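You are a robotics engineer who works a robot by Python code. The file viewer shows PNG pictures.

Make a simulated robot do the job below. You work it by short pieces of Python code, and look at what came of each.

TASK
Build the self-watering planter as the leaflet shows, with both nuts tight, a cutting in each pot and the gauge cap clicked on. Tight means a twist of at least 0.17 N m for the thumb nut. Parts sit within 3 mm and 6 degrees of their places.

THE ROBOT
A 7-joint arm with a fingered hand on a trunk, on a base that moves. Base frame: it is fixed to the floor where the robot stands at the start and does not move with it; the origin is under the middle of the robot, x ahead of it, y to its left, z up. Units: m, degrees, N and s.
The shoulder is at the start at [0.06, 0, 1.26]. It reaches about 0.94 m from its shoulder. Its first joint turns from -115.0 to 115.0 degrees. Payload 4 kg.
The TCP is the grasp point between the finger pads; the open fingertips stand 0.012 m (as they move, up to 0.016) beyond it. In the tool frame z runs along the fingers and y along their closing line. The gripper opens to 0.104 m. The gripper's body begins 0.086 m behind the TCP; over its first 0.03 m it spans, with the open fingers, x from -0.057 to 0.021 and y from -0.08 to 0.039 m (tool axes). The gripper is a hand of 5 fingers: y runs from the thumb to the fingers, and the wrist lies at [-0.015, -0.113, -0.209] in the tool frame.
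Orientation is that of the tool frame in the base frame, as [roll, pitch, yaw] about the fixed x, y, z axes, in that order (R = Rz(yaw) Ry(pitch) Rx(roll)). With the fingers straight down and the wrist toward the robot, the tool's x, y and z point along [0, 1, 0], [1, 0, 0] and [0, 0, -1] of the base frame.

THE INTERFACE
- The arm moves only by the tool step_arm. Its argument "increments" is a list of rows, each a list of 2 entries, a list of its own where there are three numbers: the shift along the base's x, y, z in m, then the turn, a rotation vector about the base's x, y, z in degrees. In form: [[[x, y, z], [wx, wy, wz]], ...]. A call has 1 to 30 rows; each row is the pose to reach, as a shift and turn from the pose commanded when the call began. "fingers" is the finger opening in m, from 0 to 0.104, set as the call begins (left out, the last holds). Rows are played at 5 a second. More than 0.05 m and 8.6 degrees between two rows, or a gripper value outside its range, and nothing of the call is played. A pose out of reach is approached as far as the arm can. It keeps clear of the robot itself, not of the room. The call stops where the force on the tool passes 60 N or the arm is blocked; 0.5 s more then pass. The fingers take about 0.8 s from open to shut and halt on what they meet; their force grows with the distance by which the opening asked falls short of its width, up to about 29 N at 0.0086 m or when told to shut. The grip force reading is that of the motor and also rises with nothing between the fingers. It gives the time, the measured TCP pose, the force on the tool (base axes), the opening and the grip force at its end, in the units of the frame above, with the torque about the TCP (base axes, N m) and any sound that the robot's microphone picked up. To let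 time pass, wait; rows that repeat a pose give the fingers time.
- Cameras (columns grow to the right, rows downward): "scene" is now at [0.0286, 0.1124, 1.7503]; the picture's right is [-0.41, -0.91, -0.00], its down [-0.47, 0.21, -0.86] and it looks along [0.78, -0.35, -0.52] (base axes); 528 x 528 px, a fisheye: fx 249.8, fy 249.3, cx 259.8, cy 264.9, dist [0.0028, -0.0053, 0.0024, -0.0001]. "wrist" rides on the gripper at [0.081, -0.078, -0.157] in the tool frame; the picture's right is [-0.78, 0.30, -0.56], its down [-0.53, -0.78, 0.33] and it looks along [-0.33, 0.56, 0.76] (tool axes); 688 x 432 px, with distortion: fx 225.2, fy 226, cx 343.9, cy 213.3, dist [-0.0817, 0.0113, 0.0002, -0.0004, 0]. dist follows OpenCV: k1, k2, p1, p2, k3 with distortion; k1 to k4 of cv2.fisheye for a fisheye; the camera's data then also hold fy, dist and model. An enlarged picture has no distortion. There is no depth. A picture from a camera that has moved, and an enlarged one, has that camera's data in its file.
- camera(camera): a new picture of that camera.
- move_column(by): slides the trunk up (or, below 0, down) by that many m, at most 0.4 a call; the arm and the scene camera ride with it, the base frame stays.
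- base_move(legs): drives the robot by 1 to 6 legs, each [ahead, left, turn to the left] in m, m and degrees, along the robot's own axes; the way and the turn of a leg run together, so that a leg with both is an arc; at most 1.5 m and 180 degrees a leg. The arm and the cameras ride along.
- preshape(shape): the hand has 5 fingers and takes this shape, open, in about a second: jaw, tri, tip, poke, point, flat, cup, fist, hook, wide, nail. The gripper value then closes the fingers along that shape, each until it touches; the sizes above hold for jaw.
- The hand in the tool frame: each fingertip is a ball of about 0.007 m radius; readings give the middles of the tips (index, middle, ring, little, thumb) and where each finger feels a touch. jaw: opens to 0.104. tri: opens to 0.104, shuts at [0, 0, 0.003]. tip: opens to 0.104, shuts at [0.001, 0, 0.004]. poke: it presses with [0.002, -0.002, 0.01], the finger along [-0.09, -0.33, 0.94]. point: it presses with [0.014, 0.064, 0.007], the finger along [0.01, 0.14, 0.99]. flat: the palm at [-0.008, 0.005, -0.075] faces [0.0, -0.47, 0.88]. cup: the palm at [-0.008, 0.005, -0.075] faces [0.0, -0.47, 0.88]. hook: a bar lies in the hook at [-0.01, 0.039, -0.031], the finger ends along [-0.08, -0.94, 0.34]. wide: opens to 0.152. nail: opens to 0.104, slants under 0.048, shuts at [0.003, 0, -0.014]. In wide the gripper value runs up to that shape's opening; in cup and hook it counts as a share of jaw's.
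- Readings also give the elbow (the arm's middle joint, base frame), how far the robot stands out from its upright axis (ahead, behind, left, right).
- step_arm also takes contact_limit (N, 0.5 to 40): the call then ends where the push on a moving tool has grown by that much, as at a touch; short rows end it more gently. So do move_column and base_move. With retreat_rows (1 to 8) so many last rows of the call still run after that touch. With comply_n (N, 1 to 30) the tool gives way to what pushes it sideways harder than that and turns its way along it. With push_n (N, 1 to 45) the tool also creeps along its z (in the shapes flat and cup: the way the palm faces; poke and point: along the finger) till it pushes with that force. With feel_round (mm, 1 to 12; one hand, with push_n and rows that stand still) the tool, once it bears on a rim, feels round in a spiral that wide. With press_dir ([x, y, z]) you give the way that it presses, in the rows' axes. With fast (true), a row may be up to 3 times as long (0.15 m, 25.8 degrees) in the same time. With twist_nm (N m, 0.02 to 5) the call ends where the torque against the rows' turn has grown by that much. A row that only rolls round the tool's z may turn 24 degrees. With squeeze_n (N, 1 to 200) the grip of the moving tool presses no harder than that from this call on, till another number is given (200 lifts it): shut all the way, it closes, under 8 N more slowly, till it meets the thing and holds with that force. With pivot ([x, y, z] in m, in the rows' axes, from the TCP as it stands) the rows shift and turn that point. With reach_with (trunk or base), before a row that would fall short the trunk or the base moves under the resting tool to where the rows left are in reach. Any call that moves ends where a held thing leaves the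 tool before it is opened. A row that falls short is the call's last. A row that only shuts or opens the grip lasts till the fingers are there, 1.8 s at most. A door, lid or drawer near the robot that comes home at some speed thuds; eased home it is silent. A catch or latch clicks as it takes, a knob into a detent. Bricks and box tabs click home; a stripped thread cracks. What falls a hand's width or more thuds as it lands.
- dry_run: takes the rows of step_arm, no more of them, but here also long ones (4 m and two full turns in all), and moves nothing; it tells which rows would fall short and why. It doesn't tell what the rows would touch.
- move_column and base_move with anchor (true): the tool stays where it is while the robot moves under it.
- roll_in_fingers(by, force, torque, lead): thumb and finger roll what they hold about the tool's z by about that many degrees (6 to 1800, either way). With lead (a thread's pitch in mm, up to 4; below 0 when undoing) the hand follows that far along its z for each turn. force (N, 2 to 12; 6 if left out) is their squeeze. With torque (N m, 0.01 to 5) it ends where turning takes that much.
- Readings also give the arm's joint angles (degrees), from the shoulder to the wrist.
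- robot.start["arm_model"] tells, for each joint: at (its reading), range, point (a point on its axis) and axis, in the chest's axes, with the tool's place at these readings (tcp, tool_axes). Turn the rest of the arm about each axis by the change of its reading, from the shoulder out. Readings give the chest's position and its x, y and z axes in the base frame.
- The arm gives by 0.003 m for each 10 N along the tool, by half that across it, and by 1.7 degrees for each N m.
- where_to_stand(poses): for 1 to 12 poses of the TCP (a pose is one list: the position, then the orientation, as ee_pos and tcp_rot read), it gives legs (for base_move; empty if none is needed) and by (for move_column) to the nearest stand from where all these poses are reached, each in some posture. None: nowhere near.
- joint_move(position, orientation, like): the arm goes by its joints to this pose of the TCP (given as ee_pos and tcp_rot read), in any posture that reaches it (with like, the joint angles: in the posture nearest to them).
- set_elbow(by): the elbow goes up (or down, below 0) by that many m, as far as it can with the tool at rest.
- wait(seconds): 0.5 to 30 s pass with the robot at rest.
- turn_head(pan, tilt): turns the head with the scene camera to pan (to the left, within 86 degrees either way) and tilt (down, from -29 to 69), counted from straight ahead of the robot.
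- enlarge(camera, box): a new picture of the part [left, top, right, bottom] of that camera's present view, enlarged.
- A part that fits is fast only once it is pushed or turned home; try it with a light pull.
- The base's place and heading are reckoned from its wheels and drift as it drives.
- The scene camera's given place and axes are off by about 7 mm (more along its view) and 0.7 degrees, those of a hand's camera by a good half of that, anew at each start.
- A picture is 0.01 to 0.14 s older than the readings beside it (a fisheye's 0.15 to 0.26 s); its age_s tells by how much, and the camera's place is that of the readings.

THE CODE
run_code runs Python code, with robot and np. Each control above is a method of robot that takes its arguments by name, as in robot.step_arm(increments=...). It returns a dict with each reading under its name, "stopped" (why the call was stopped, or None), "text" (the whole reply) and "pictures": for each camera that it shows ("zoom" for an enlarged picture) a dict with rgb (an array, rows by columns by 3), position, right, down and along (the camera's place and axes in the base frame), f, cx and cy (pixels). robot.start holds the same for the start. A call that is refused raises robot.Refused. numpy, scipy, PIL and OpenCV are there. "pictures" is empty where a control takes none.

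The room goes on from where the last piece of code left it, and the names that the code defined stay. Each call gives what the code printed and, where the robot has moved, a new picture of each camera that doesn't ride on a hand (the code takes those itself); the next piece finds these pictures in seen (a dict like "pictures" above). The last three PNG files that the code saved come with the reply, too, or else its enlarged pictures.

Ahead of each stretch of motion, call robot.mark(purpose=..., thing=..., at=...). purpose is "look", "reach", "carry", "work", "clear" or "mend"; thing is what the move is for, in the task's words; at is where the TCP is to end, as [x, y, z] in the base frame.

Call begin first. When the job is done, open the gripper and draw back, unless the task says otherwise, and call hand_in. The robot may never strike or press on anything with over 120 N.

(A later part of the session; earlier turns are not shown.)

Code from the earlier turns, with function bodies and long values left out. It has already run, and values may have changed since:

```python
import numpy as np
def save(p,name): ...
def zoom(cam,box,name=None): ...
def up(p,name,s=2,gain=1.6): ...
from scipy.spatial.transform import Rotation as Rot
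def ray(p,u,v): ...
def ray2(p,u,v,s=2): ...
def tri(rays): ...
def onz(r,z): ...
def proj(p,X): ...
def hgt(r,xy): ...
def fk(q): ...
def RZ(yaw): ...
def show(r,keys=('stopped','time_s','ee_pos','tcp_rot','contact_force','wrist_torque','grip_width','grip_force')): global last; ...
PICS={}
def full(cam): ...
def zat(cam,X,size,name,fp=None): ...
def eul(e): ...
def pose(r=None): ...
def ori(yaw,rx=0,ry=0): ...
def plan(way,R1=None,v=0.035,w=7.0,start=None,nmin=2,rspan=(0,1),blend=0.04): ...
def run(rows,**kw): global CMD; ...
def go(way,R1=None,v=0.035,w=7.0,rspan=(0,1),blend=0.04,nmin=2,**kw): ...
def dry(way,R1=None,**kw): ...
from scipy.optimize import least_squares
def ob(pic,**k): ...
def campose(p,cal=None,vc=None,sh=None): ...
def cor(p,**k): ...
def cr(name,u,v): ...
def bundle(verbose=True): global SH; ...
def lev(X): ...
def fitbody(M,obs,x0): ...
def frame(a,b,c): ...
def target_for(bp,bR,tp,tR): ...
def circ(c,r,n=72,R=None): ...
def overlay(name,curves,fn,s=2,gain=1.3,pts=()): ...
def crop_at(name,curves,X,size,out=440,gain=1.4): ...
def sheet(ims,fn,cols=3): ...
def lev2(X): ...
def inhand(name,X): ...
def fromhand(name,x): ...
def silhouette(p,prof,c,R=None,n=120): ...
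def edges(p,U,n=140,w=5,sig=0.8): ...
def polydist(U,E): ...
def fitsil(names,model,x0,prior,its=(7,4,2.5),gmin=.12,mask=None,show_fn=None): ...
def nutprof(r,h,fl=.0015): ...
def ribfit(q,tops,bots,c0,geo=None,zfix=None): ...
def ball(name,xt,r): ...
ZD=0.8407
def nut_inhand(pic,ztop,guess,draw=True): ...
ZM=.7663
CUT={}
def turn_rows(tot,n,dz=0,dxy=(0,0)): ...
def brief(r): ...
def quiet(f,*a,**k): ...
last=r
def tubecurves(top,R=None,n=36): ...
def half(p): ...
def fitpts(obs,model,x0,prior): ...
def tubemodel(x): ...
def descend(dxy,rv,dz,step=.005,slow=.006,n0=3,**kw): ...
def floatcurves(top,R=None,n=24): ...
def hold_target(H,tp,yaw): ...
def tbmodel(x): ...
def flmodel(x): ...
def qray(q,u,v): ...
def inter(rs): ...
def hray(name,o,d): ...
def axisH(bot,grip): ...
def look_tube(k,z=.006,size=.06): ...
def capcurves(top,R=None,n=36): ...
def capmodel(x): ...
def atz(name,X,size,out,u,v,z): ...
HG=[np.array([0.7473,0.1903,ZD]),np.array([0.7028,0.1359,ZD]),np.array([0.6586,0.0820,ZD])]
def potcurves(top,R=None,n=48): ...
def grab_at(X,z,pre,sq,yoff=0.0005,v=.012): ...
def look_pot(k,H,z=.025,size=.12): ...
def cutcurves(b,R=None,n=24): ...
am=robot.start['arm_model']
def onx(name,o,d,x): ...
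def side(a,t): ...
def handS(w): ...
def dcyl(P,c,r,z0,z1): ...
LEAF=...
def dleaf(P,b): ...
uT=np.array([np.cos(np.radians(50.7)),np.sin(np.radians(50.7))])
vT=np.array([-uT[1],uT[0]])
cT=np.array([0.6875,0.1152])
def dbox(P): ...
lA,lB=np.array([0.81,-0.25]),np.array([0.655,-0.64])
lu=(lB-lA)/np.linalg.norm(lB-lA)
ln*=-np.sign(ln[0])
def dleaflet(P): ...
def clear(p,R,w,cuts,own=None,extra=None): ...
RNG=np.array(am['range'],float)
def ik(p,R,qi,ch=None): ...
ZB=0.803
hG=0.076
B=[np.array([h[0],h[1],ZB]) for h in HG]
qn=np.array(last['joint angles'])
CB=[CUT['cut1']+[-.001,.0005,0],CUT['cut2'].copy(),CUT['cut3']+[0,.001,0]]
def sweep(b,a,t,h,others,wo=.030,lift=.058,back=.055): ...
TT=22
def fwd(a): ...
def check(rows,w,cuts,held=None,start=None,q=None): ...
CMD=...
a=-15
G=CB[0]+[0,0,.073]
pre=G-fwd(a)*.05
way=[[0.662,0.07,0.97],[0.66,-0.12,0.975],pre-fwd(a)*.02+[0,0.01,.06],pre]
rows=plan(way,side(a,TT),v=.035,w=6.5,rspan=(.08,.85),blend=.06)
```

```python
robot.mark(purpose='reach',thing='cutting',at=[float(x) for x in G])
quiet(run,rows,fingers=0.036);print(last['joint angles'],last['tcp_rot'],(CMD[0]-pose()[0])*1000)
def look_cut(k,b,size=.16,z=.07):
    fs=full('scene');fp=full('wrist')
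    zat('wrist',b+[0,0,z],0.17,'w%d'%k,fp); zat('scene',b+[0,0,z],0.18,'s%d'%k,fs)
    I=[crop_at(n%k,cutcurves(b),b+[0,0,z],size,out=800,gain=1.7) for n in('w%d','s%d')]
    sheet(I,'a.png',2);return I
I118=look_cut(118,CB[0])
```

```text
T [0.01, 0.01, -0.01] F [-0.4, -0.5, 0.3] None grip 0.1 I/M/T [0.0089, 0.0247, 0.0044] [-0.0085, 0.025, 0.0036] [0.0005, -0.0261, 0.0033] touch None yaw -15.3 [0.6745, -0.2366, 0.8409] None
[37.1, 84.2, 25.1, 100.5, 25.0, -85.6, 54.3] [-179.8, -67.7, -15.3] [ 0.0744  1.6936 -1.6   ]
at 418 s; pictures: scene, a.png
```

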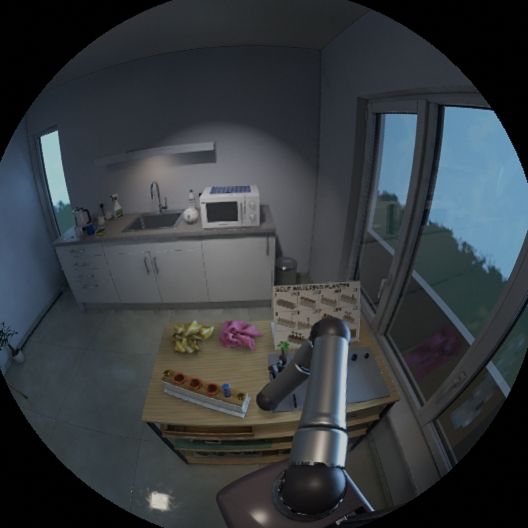

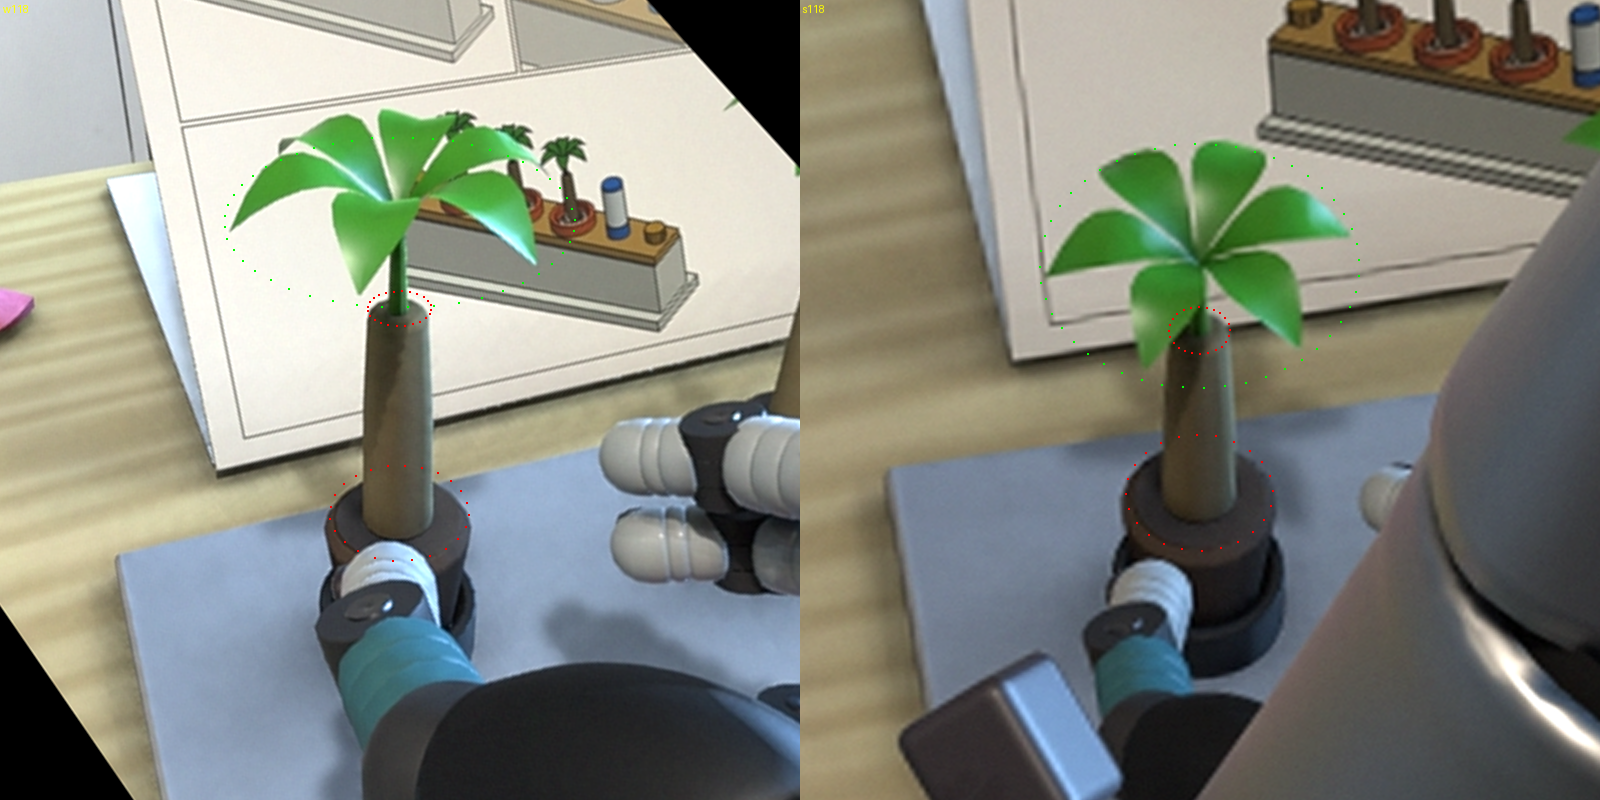

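```python
def go_in(b,a,h=.0728,sq=7):
    p,R=pose();tgt=b+[0,0,h]-fwd(a)*.0012;d=tgt-p;n=7
    s=(1-np.cos(np.pi*np.arange(1,n+1)/n))/2;al=fwd(a)*(d@fwd(a));la=d-al
    rows=[[[float(x) for x in al*s[k-1]+la*min(1,2*k/n)],[0,0,0]] for k in range(1,n+1)]
    quiet(run,rows,fingers=.028)
go_in(CB[0],a)
print('trunk in hand',pose()[1].inv().apply(CB[0]+[0,0,.073]-pose()[0])*1000)
I119=look_cut(119,CB[0],size=.11,z=.075)
```

```text
T [0.01, 0.0, 0.01] F [0.7, 0.5, -0.4] None grip 0.1 I/M/T [0.0094, 0.0207, 0.0036] [-0.0094, 0.0212, 0.004] [-0.0002, -0.0221, 0.0029] touch None yaw -15.1 [0.7216, -0.2459, 0.8391] None
trunk in hand [0.8431 1.5464 1.5312]
at 419 s; pictures: scene, a.png
```

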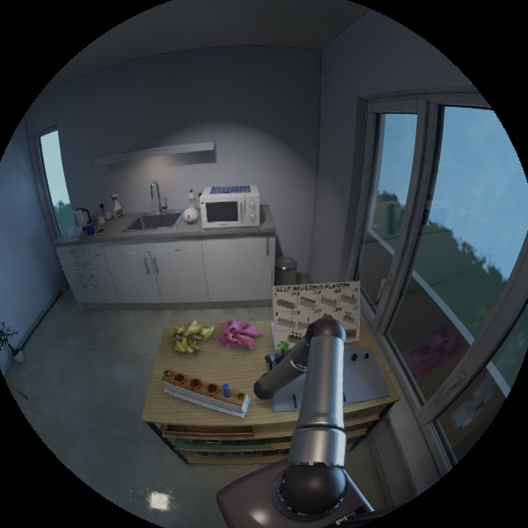

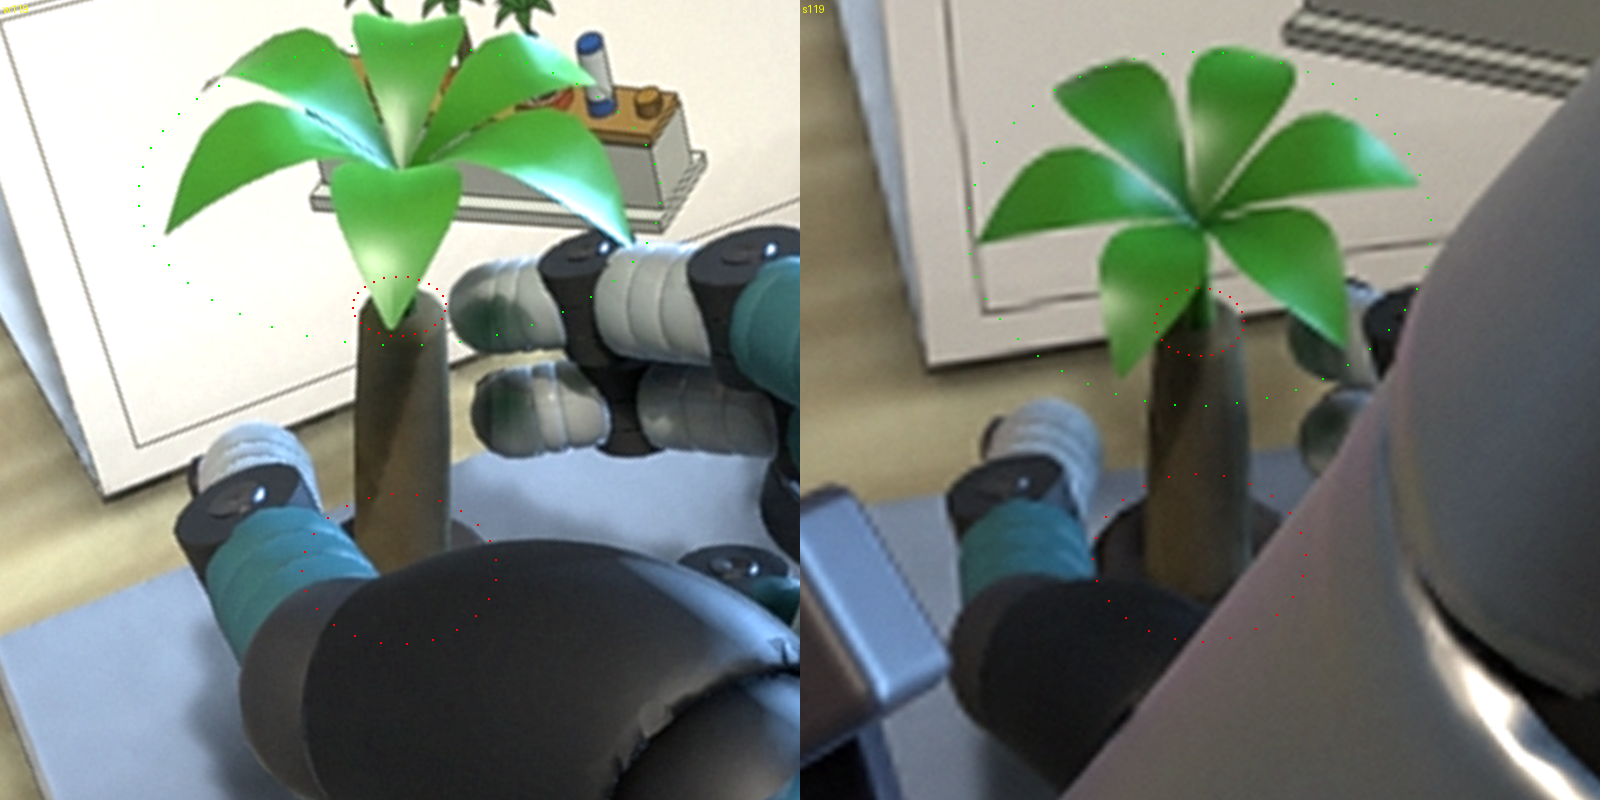

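```python
yy=pose()[1].apply([0,.0015,0])
quiet(run,[[[float(x) for x in yy],[0,0,0]]]*2,fingers=0.0,squeeze_n=8);print(last['grip_width'])
I120=look_cut(120,CB[0],size=.11,z=.075)
```

```text
T [0.03, 0.04, -0.04] F [0.1, 0.3, -0.4] None grip 5.4 I/M/T [0.0085, 0.0083, 0.0053] [-0.008, 0.0107, 0.0048] [-0.0005, -0.0142, 0.0039] touch [[0.0083, 0.0044, 0.0004], [-0.0098, 0.0044, 0.0048], None, None, [-0.0012, -0.0083, 0.0024]] yaw -15.1 [0.721, -0.2476, 0.8396] None
0.0022
at 420 s; pictures: scene, a.png
```

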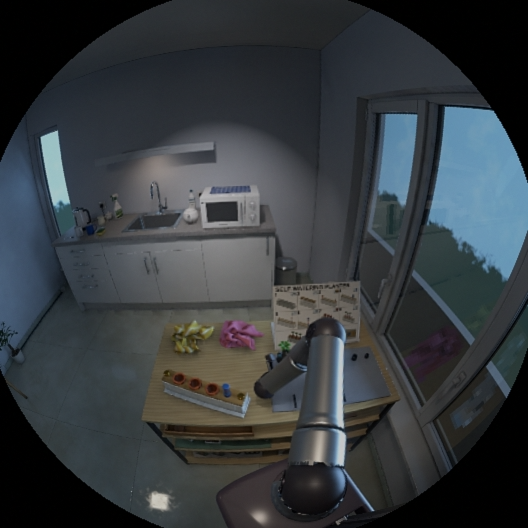

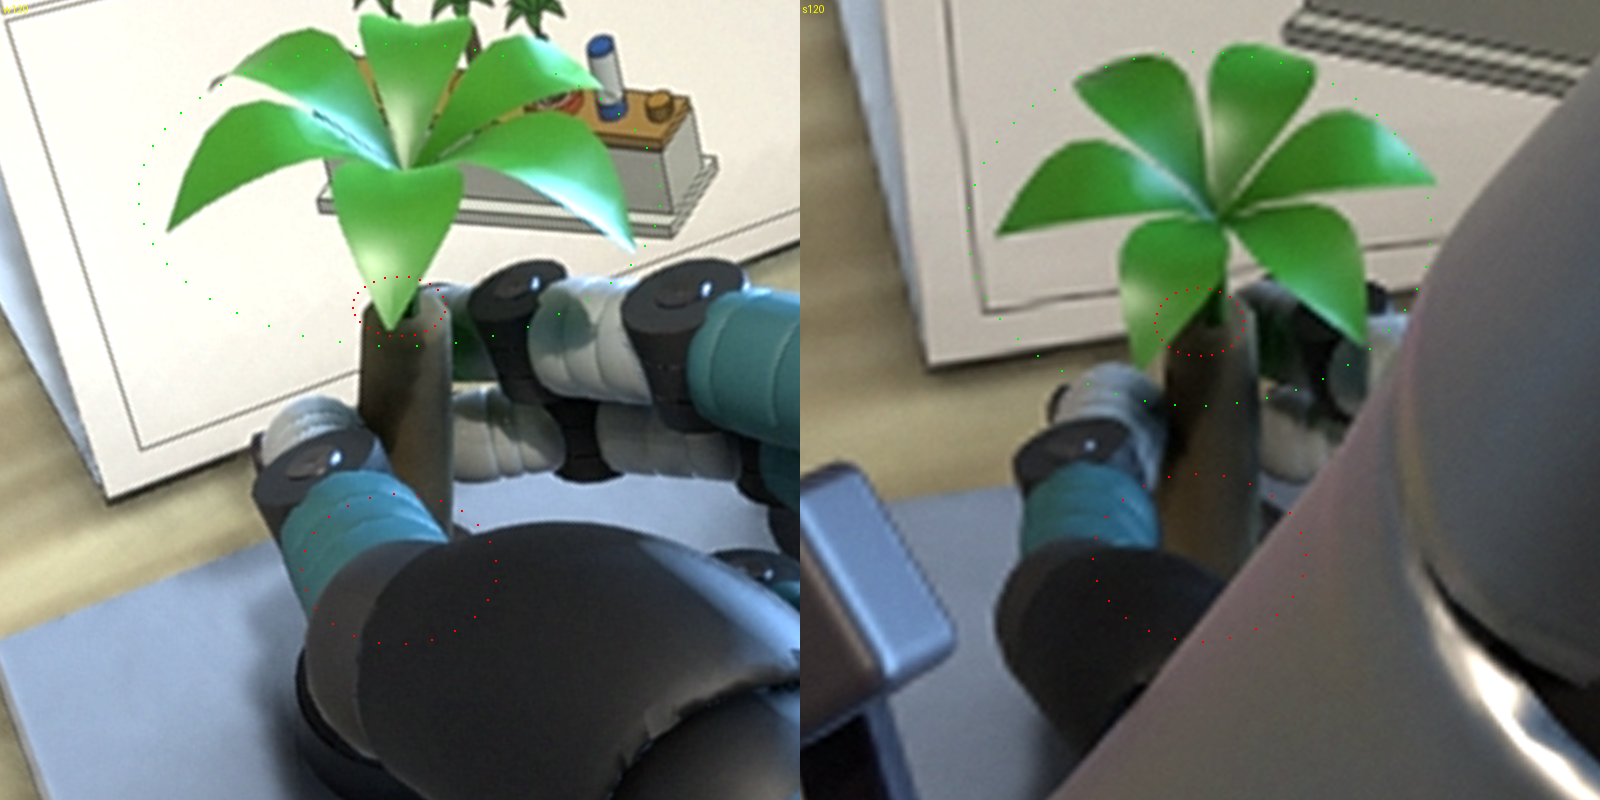

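```python
held=pose()[1].inv().apply(CB[0]-pose()[0]);print(held*1000)
held[1]=-.0015
ap=-22;Rp=side(ap,TT);bh=np.array([HG[0][0],HG[0][1],0.863]);Ph=bh-Rp.apply(held)
P0=CMD[0].copy()
rows=plan([P0+[0,0,.125],[Ph[0]-.003,Ph[1]-.02,0.968],Ph],Rp,v=.032,rspan=(.2,.9),blend=.07)
check(rows,.006,CB[1:],held);r=robot.dry_run(increments=rows);print(r['text'])
print(np.round([x[0] for x in rows[:5]],4))
```

```text
[-67.1081  -0.3001  29.5443]
22 rows [(-2.6, 'table', 'arm', 0), (7.0, 'pot1', 'arm', 21), (19.3, 'trough', 'arm', 21), (33.9, 'pot2', 'arm', 21), (34.6, 'nutL', 'arm', 21), (35.4, 'nutR', 'wrist', 0)]
[[  35.   85.   26.   92.   27.  -80.   50.]
 [  38.   72.   30.  102.   32.  -79.   46.]
 [  27.   70.   39.  104.   45.  -91.   44.]
 [  11.   73.   42.   96.   58. -100.   44.]
 [ -11.   74.   35.   81.   76. -100.   43.]
 [ -24.   80.   30.   64.   84. -100.   39.]
 [ -25.   81.   30.   63.   83. -100.   39.]]
every row is in reach
fingertips at the last pose, as now bent (base frame): [[0.75, 0.179, 0.944], [0.743, 0.178, 0.928], [0.692, 0.218, 0.935], [0.682, 0.223, 0.926], [0.754, 0.201, 0.936]]
[[0.     0.     0.005 ]
 [0.     0.     0.0168]
 [0.     0.     0.0356]
 [0.     0.0003 0.0612]
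 [0.0003 0.0064 0.0906]]
at 420 s; pictures: scene
```

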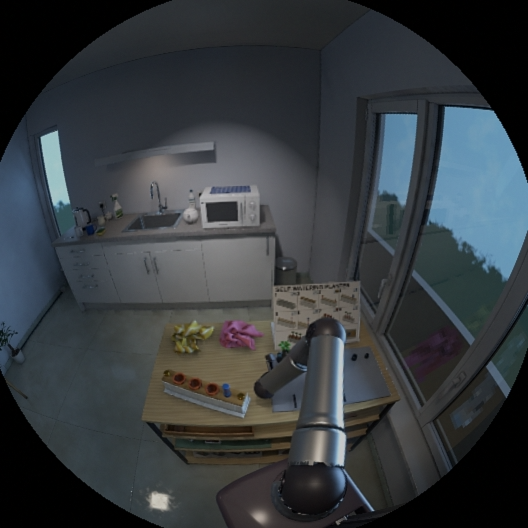

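```python
robot.mark(purpose='carry',thing='cutting',at=[float(Ph[0]),float(Ph[1]),0.876])
rows=[[[0,0,.0015],[0,0,0]]]+rows
quiet(run,rows);print(last['joint angles'],last['tcp_rot'],(CMD[0]-pose()[0])*1000,last['grip_width'])
def look_in(k,H,size=.17,z=.065):
    fs=full('scene');fp=full('wrist');X=np.array([H[0],H[1],0.853])
    zat('wrist',X+[0,0,z],0.19,'w%d'%k,fp); zat('scene',X+[0,0,z],0.2,'s%d'%k,fs)
    b=fromhand('w%d'%k,held)
    I=[crop_at(n%k,cutcurves(b)+[circ(b,.0125,24),np.vstack([circ(X,.0198,48),circ(X,.0256,48)])],X+[0,0,z],size,out=850,gain=1.7) for n in('w%d','s%d')]
    sheet(I,'a.png',2);return I
I121=look_in(121,HG[0])
```

```text
T [0.0, -0.03, -0.02] F [0.4, -0.2, 0.4] None grip 3.8 I/M/T [0.0084, 0.0045, 0.0035] [-0.0082, 0.0068, 0.0024] [-0.0001, -0.0045, 0.0021] touch None yaw -22.1 [0.7463, 0.1884, 0.9371] None
[-21.6, 82.4, 35.9, 63.5, 77.7, -103.2, 38.2] [-179.8, -67.9, -22.1] [-1.6517  1.3535 -0.811 ] 0.0006
at 426 s; pictures: scene, a.png
```

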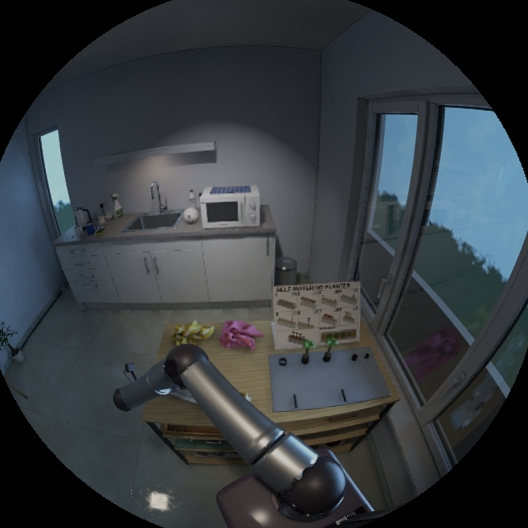

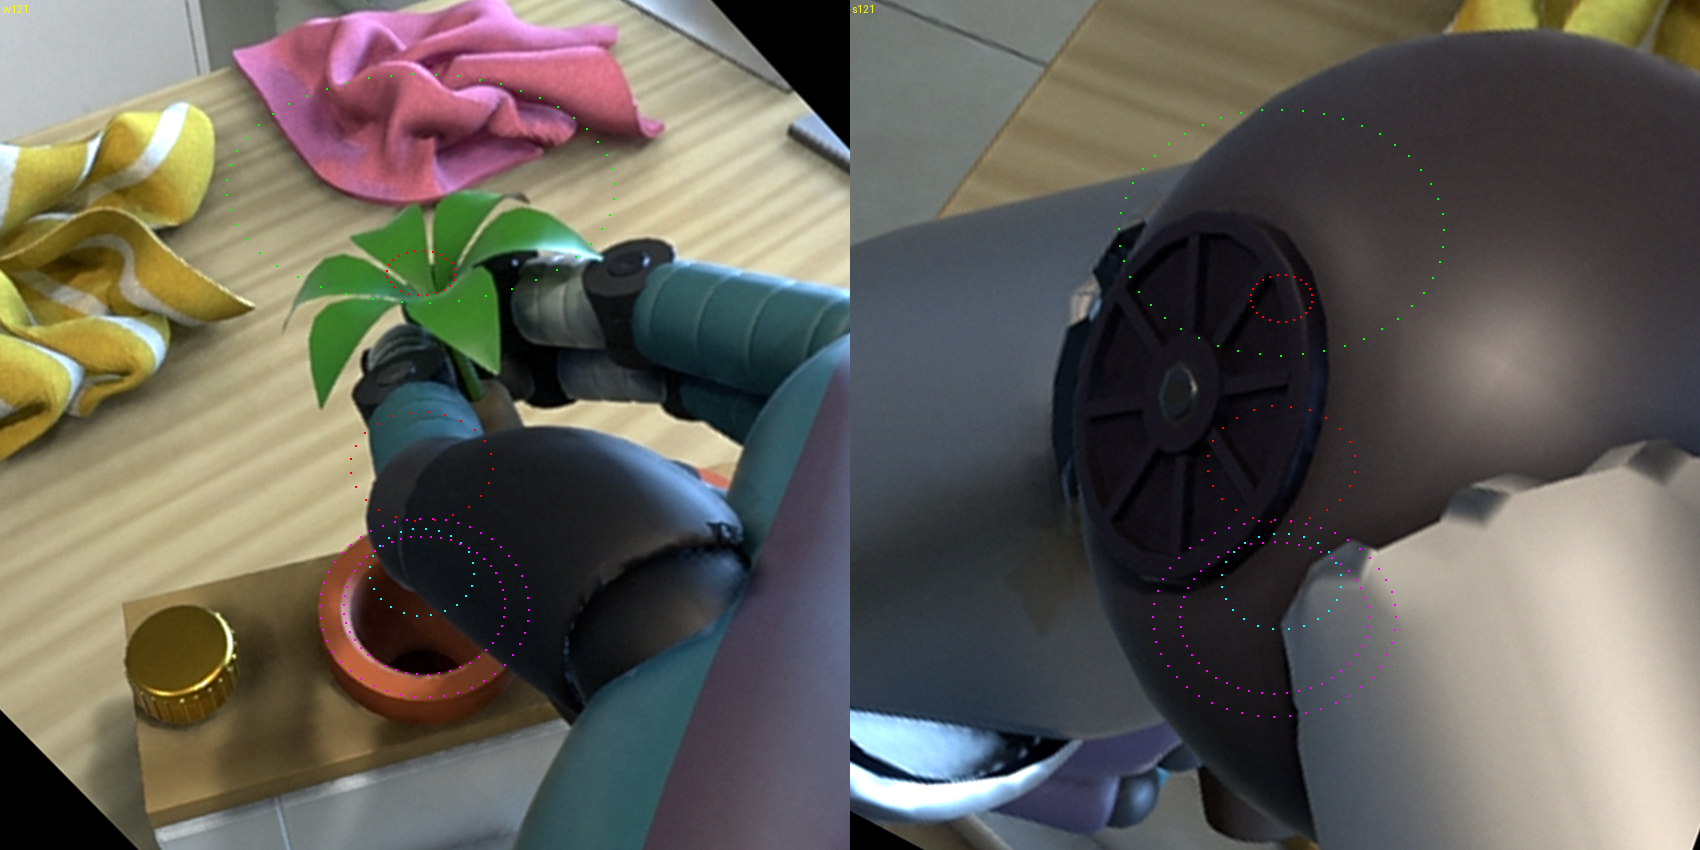

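```python
print(last['text'])
fp=full('wrist');fs=full('scene')
up(fp,'w.png',2,1.3)
p=zat('wrist',pose()[0]+[0,0,0.0],0.09,'w122',fp);up(p,'b.png',2,1.8)
p=zat('scene',[0.72,0.19,0.86],0.26,'s122',fs);up(p,'c.png',2,2.0)
```

```text
time_s: 426.0
ee_pos: [0.7463, 0.1884, 0.9371]
tcp_rot: [-179.8, -67.9, -22.1]
contact_force: [0.4, -0.2, 0.4]
wrist_torque: [0.0, -0.03, -0.02]
grip_width: 0.0006
grip_force: 3.8
shape: tri
fingertips: [[0.0084, 0.0045, 0.0035], [-0.0082, 0.0068, 0.0024], [-0.0249, -0.0066, -0.0621], [-0.0366, -0.0072, -0.067], [-0.0001, -0.0045, 0.0021]]
joint angles: [-21.6, 82.4, 35.9, 63.5, 77.7, -103.2, 38.2]
elbow: [0.4927, 0.1273, 1.2347]
joints allow a turn about the tool's z of: [160.0, -360.0]
trunk travel left (down, up): [-0.768, 0.222]
robot x, y, heading: [0.1083, 0.0011, -0.1]
stands out: [0.653, 0.276, 0.429, 0.276]
chest position: [0.1125, 0.0025, 1.1899]
chest axes: [[1.0, -0.001, -0.002], [0.001, 1.0, -0.0017], [0.002, 0.0017, 1.0]]
head pan, tilt: [-23.9, 31.1]
at 426 s; pictures: w.png, b.png, c.png
```

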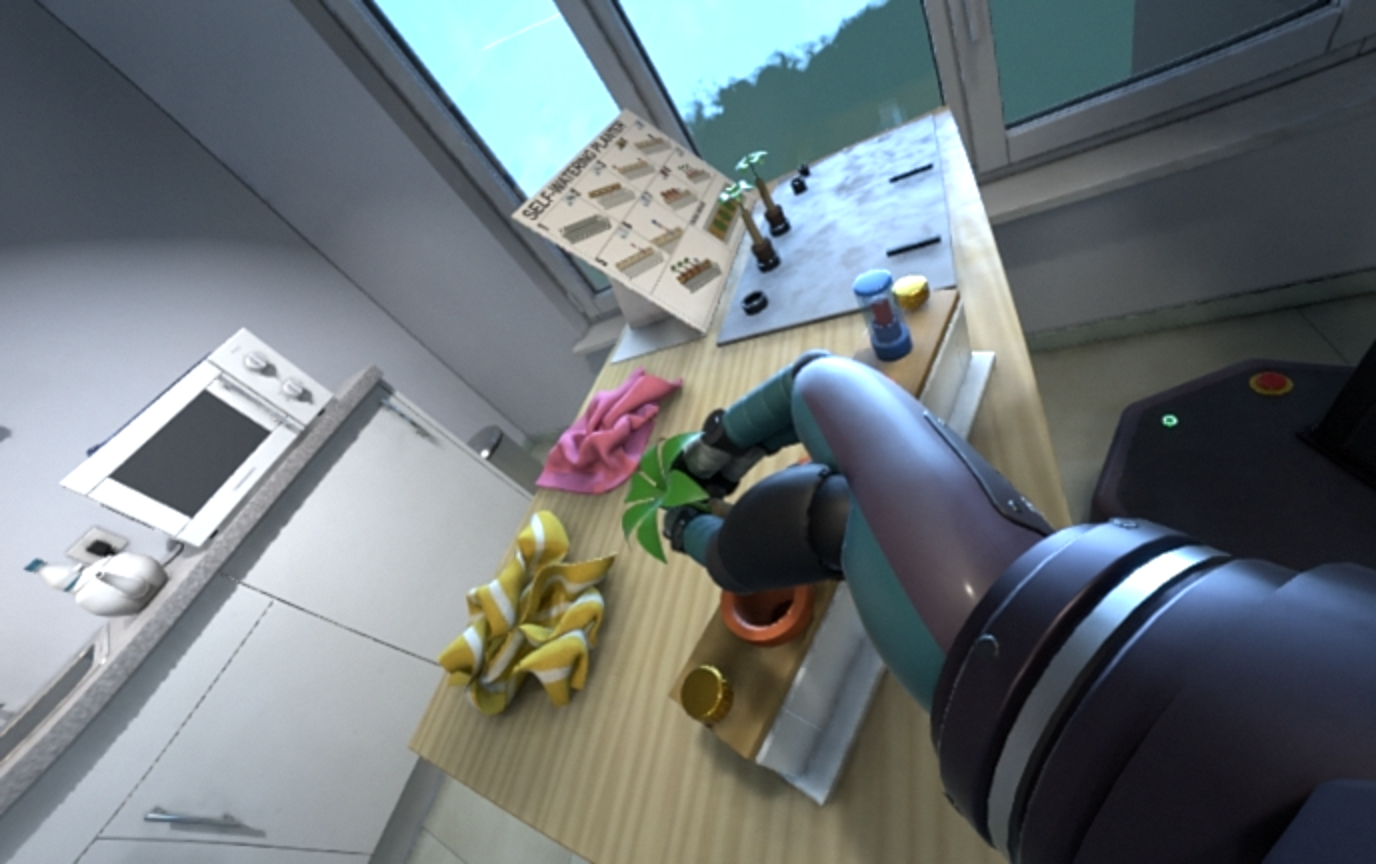

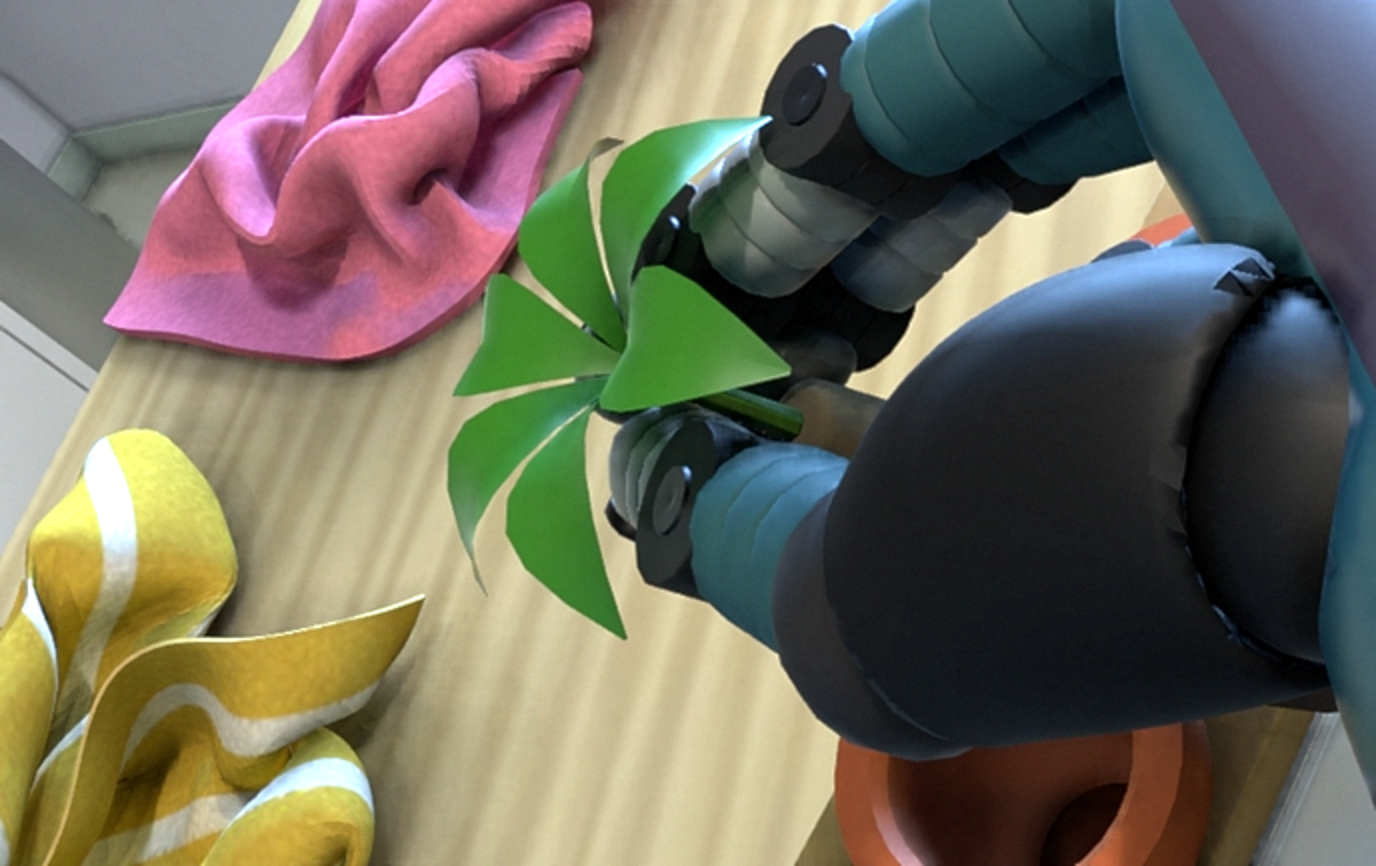

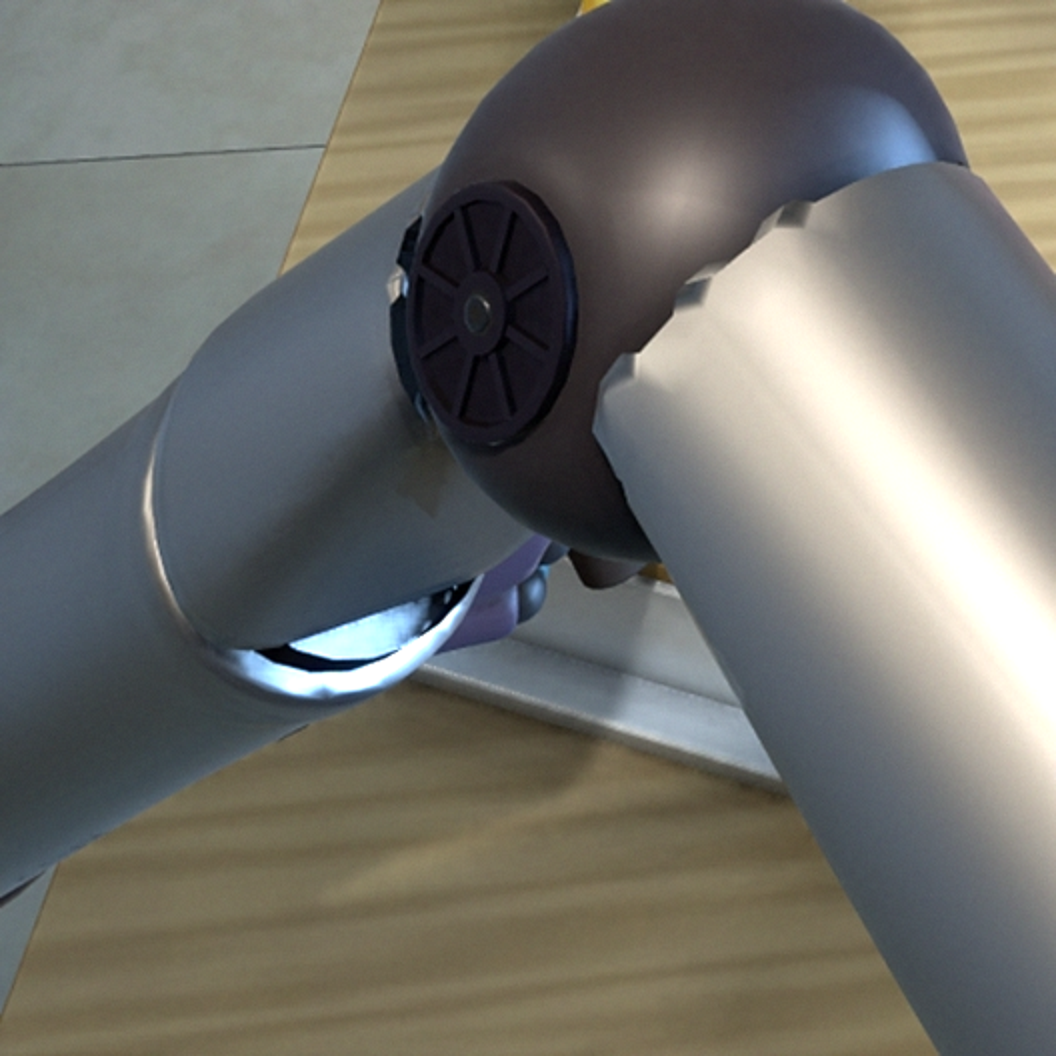

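```python
qw=cor(PICS['w122']);qs=cor(PICS['s122'])
def px2(u,v): return [(u+.5)/2-.5,(v+.5)/2-.5]
# leaf-tip model from the upright cutting first
tipsA=[(168,232),(391,329),(633,248),(597,84),(208,92)]
qa=I120[0].q;bA=CB[0]
def tipsm(b,R,ph,r,h,ks): return np.array([b+R.apply([r*np.cos(ph+k*np.pi/3),r*np.sin(ph+k*np.pi/3),h]) for k in ks])
best=None
for ph in np.radians(np.arange(0,360,60)):
    f=lambda x:np.r_[(proj(qa,tipsm(bA+[x[3],x[4],0],Rot.identity(),x[0],x[1],x[2],[0,1,2,3,5]))-tipsA).ravel(),(proj(qa,(bA+[x[3],x[4],x[5]])[None])-[404,178]).ravel(),(proj(qa,(bA+[x[3],x[4],x[6]])[None])-[406,320]).ravel(),x[3]/.0003,x[4]/.0003]
    s=least_squares(f,[ph,.031,.11,0,0,.113,.09],x_scale=[1,.01,.01,.01,.01,.01,.01])
    if best is None or s.cost<best.cost: best=s
print(best.x,np.round(best.fun,1));rl,hl,hc,ht=best.x[1],best.x[2],best.x[5],best.x[6]
tipsB=np.array([px2(*t) for t in [(485,595),(626,639),(791,374),(770,119),(622,142)]])
def cutm(x): return {'plug':[(.0115,0),(.015,.036),(.013,.0397)]},np.array(x[:3]),Rot.from_rotvec([x[3],x[4],0])
def f(x,ks):
    parts,b,R=cutm(x)
    out=list((proj(qw,tipsm(b,R,x[5],rl,hl,ks))-tipsB).ravel()/2)
    out+=list((proj(qw,(b+R.apply([0,0,hc]))[None])-px2(618,372)).ravel()/3)+list((proj(qw,(b+R.apply([0,0,ht]))[None])-px2(797,426)).ravel()/2)
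    out+=list(polydist(silhouette(qs,parts['plug'],b,R),np.array([px2(*t) for t in[(568,556),(583,583),(598,588),(640,572)]]))/1.5)
    out+=list(polydist(silhouette(qw,parts['plug'],b,R),np.array([px2(*t) for t in[(1290,707),(1330,712)]]))/6)
    return np.array(out)
sol=[]
for ph in np.radians(np.arange(0,360,60)):
    for ks in([0,1,2,3,4],[0,-1,-2,-3,-4]):
        s=least_squares(f,[0.70,0.19,0.845,0,.4,ph],args=(ks,),x_scale=[.01,.01,.01,.1,.1,.1],loss='soft_l1');sol.append((s.cost,s))
sol.sort(key=lambda t:t[0]);s=sol[0][1];print(s.x,np.degrees(s.x[3:5]),np.round(s.fun,1))
_,bc,Rc=cutm(s.x)
for h in(0,.04,ht,hc): print(h,bc+Rc.apply([0,0,h]),inhand('w122',bc+Rc.apply([0,0,h]))*1000)
rim=circ(bc,.0115,36,Rc);print('lowest',rim[rim[:,2].argmin()],'trough coords',(bc[:2]-cT)@uT,(bc[:2]-cT)@vT,[np.linalg.norm(bc[:2]-h[:2]) for h in HG])
```

```text
[ 1.2241  0.0297  0.114  -0.0002 -0.0002  0.1116  0.0893] [ 0.7  1.6  4.  -5.6 -3.3 -7.6 11.2 13.5 -6.4  0.1 -2.4 -0.  -4.6 -0.  -0.6 -0.6]
[ 0.6992  0.186   0.8505 -0.0664  0.4006  0.4647] [-3.8072 22.9502] [-0.2  0.2 -0.5  0.4 -0.4 -0.4 -0.1 -0.4 -0.1 -0.3  3.9 -0.3  3.2  1.6  0.9  0.3 -0.2  0.2 -0.2 -0.3]
0 [0.6992 0.186  0.8505] [-96.2792  19.8877  -7.056 ]
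0.04 [0.7148 0.1886 0.8873] [-57.1643  11.6239  -8.3743]
0.08930868149832824 [0.734  0.1918 0.9326] [-8.9468  1.4368 -9.9994]
0.11162124040647194 [0.7427 0.1932 0.9531] [ 12.872   -3.1729 -10.7347]
lowest [0.7097 0.1879 0.846 ] trough coords 0.06224065157198944 0.03575985355253476 [np.float64(0.04824115365736736), np.float64(0.05023953372315052), np.float64(0.11167492507161889)]
at 426 s; pictures: none, as the robot has not moved
```

```python
Hc=(inhand('w122',bc),pose()[1].inv()*Rc)
def plumb(Hc,a,frac=1.0):
    R0=side(a,TT);ax=(R0*Hc[1]).apply([0,0,1]);v=np.cross(ax,[0,0,1]);v=v/np.linalg.norm(v)*np.arcsin(np.linalg.norm(v))
    return Rot.from_rotvec(v*frac)*R0
qn=np.array(last['joint angles']);cam=np.array(fs['position']);ch=np.array(last['chest position'])
def raygap(q,X,ch=ch,cam=cam):
    pts=fk(q)[2]+ch;S=np.array([pts[i]*(1-f)+pts[j]*f for i,j in((1,3),(3,5)) for f in np.linspace(0,1,12)])
    d=(X-cam)/np.linalg.norm(X-cam);return np.linalg.norm(np.cross(S-cam,d),axis=1).min()
for a in(-38,-32,-26,-20):
    for fr in(1,.8):
        R=plumb(Hc,a,fr)
        for zb in(.866,.806):
            p=np.array([HG[0][0],HG[0][1],zb])-R.apply(Hc[0]);q,e=ik(p,R,qn)
            print(a,fr,zb,np.round(p,3),clear(p,R,.03,[])[:2],np.round(q),round(e,1),round(raygap(q,np.array([*HG[0][:2],.86])),3))
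```

```text
-38 1 0.866 [0.755 0.184 0.964] [(55.3, 'pot1', 'little'), (63.9, 'pot2', 'little')] [ -37.   88.    6.   41.  104. -103.   52.] 0.0 0.067
-38 1 0.806 [0.755 0.184 0.904] [(6.5, 'trough', 'little'), (10.0, 'pot1', 'little')] [ -37.   99.    9.   29.  101. -104.   51.] 0.0 0.091
-38 0.8 0.866 [0.763 0.183 0.963] [(57.6, 'pot1', 'little'), (66.8, 'pot2', 'little')] [ -36.   88.    8.   39.  104. -103.   47.] 0.0 0.06
-38 0.8 0.806 [0.763 0.183 0.903] [(7.6, 'pot1', 'little'), (8.4, 'trough', 'little')] [ -36.   99.   12.   28.  100. -103.   45.] 0.0 0.085
-32 1 0.866 [0.756 0.185 0.964] [(55.3, 'pot1', 'little'), (61.4, 'pot2', 'little')] [ -33.   85.   15.   50.   93. -102.   56.] 0.0 0.04
-32 1 0.806 [0.756 0.185 0.904] [(5.4, 'trough', 'little'), (10.0, 'pot1', 'little')] [ -33.   95.   17.   41.   90. -102.   56.] 0.0 0.06
-32 0.8 0.866 [0.764 0.185 0.963] [(57.6, 'pot1', 'little'), (64.5, 'pot2', 'little')] [ -32.   85.   17.   49.   93. -102.   51.] 0.0 0.033
-32 0.8 0.806 [0.764 0.185 0.903] [(7.6, 'pot1', 'little'), (7.9, 'trough', 'little')] [ -32.   95.   20.   40.   89. -101.   51.] 0.0 0.054
-26 1 0.866 [0.757 0.186 0.964] [(55.3, 'pot1', 'little'), (59.0, 'pot2', 'little')] [ -29.   83.   21.   58.   84. -101.   59.] 0.0 0.017
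-26 1 0.806 [0.757 0.186 0.904] [(4.4, 'trough', 'little'), (10.0, 'pot1', 'little')] [ -30.   92.   23.   50.   80. -101.   60.] 0.0 0.033
-26 0.8 0.866 [0.764 0.187 0.963] [(57.6, 'pot1', 'little'), (62.4, 'pot2', 'little')] [ -28.   83.   23.   57.   83. -101.   53.] 0.0 0.012
-26 0.8 0.806 [0.764 0.187 0.903] [(7.5, 'trough', 'little'), (7.6, 'pot1', 'little')] [ -28.   92.   26.   49.   79. -101.   54.] 0.0 0.028
-20 1 0.866 [0.757 0.187 0.964] [(55.3, 'pot1', 'little'), (56.9, 'pot2', 'little')] [ -25.   82.   26.   66.   75. -100.   61.] 0.0 0.016
-20 1 0.806 [0.757 0.187 0.904] [(3.8, 'trough', 'little'), (10.0, 'pot1', 'little')] [ -26.   91.   28.   58.   71. -100.   62.] 0.0 0.016
-20 0.8 0.866 [0.765 0.188 0.963] [(57.6, 'pot1', 'little'), (60.5, 'pot2', 'little')] [ -24.   82.   29.   64.   74. -100.   55.] 0.0 0.014
-20 0.8 0.806 [0.765 0.188 0.903] [(7.4, 'trough', 'little'), (7.6, 'pot1', 'little')] [ -24.   91.   30.   57.   70. -100.   56.] 0.0 0.018
at 426 s; pictures: none, as the robot has not moved
```

```python
R1=plumb(Hc,-32,.92);b1=np.array([HG[0][0],HG[0][1],.867])
p0,R0=pose();rv=(R1*CMD[1].inv()).as_rotvec(degrees=True)
rows=[];n=14
for k in range(1,n+1):
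    s=k/n;fz=(1-np.cos(np.pi*min(1,s/.45)))/2;fx=(1-np.cos(np.pi*np.clip((s-.2)/.8,0,1)))/2
    b=bc+(b1-bc)*[fx,fx,fz]+[0,0,.004*np.sin(np.pi*s)];R=Rot.from_rotvec(rv*fx,degrees=True)*R0
    rows.append([[float(x) for x in b-R.apply(Hc[0])-p0],[float(x) for x in rv*fx]])
check(rows,.002,CB[1:]);t=robot.dry_run(increments=rows)['text'];print(t);assert t.startswith('every')
robot.mark(purpose='mend',thing='cutting',at=[float(x) for x in p0+rows[-1][0]])
quiet(run,rows);print(last['joint angles'],last['tcp_rot'],last['elbow'],last.get('heard'))
fp=full('wrist');fs=full('scene')
p=zat('wrist',pose()[0]+[0,0,-0.012],0.11,'w123',fp);up(p,'b.png',2,1.8)
p=zat('scene',[0.745,0.19,0.87],0.2,'s123',fs);up(p,'c.png',2,2.0)
```

```text
14 rows [(56.9, 'pot1', 'little', 13), (60.9, 'pot2', 'little', 0), (65.8, 'trough', 'little', 13), (80.0, 'nutL', 'thumb', 0), (93.1, 'pot3', 'little', 0), (137.5, 'table', 'little', 0)]
[[ -24.   81.   31.   64.   83. -100.   39.]
 [ -24.   80.   30.   64.   84. -100.   39.]
 [ -25.   79.   28.   64.   85. -100.   40.]
 [ -27.   79.   25.   62.   87. -100.   44.]
 [ -30.   81.   20.   58.   91. -100.   48.]
 [ -33.   83.   16.   54.   94. -100.   52.]
 [ -34.   84.   13.   51.   96. -100.   54.]
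 [ -35.   84.   12.   50.   97. -100.   54.]]
every row is in reach
fingertips at the last pose, as now bent (base frame): [[0.759, 0.177, 0.973], [0.758, 0.18, 0.956], [0.708, 0.226, 0.946], [0.704, 0.232, 0.935], [0.762, 0.189, 0.966]]
T [0.01, 0.01, -0.03] F [0.0, -0.5, -0.5] None grip 3.4 I/M/T [0.0084, 0.0045, 0.0035] [-0.0082, 0.0068, 0.0024] [-0.0001, -0.0045, 0.0021] touch None yaw -101.3 [0.7584, 0.186, 0.9655] None
[-28.9, 86.0, 25.4, 50.2, 84.0, -105.8, 53.7] [-108.4, -78.3, -101.3] [0.4785, 0.1666, 1.2143] None
at 429 s; pictures: scene, b.png, c.png
```

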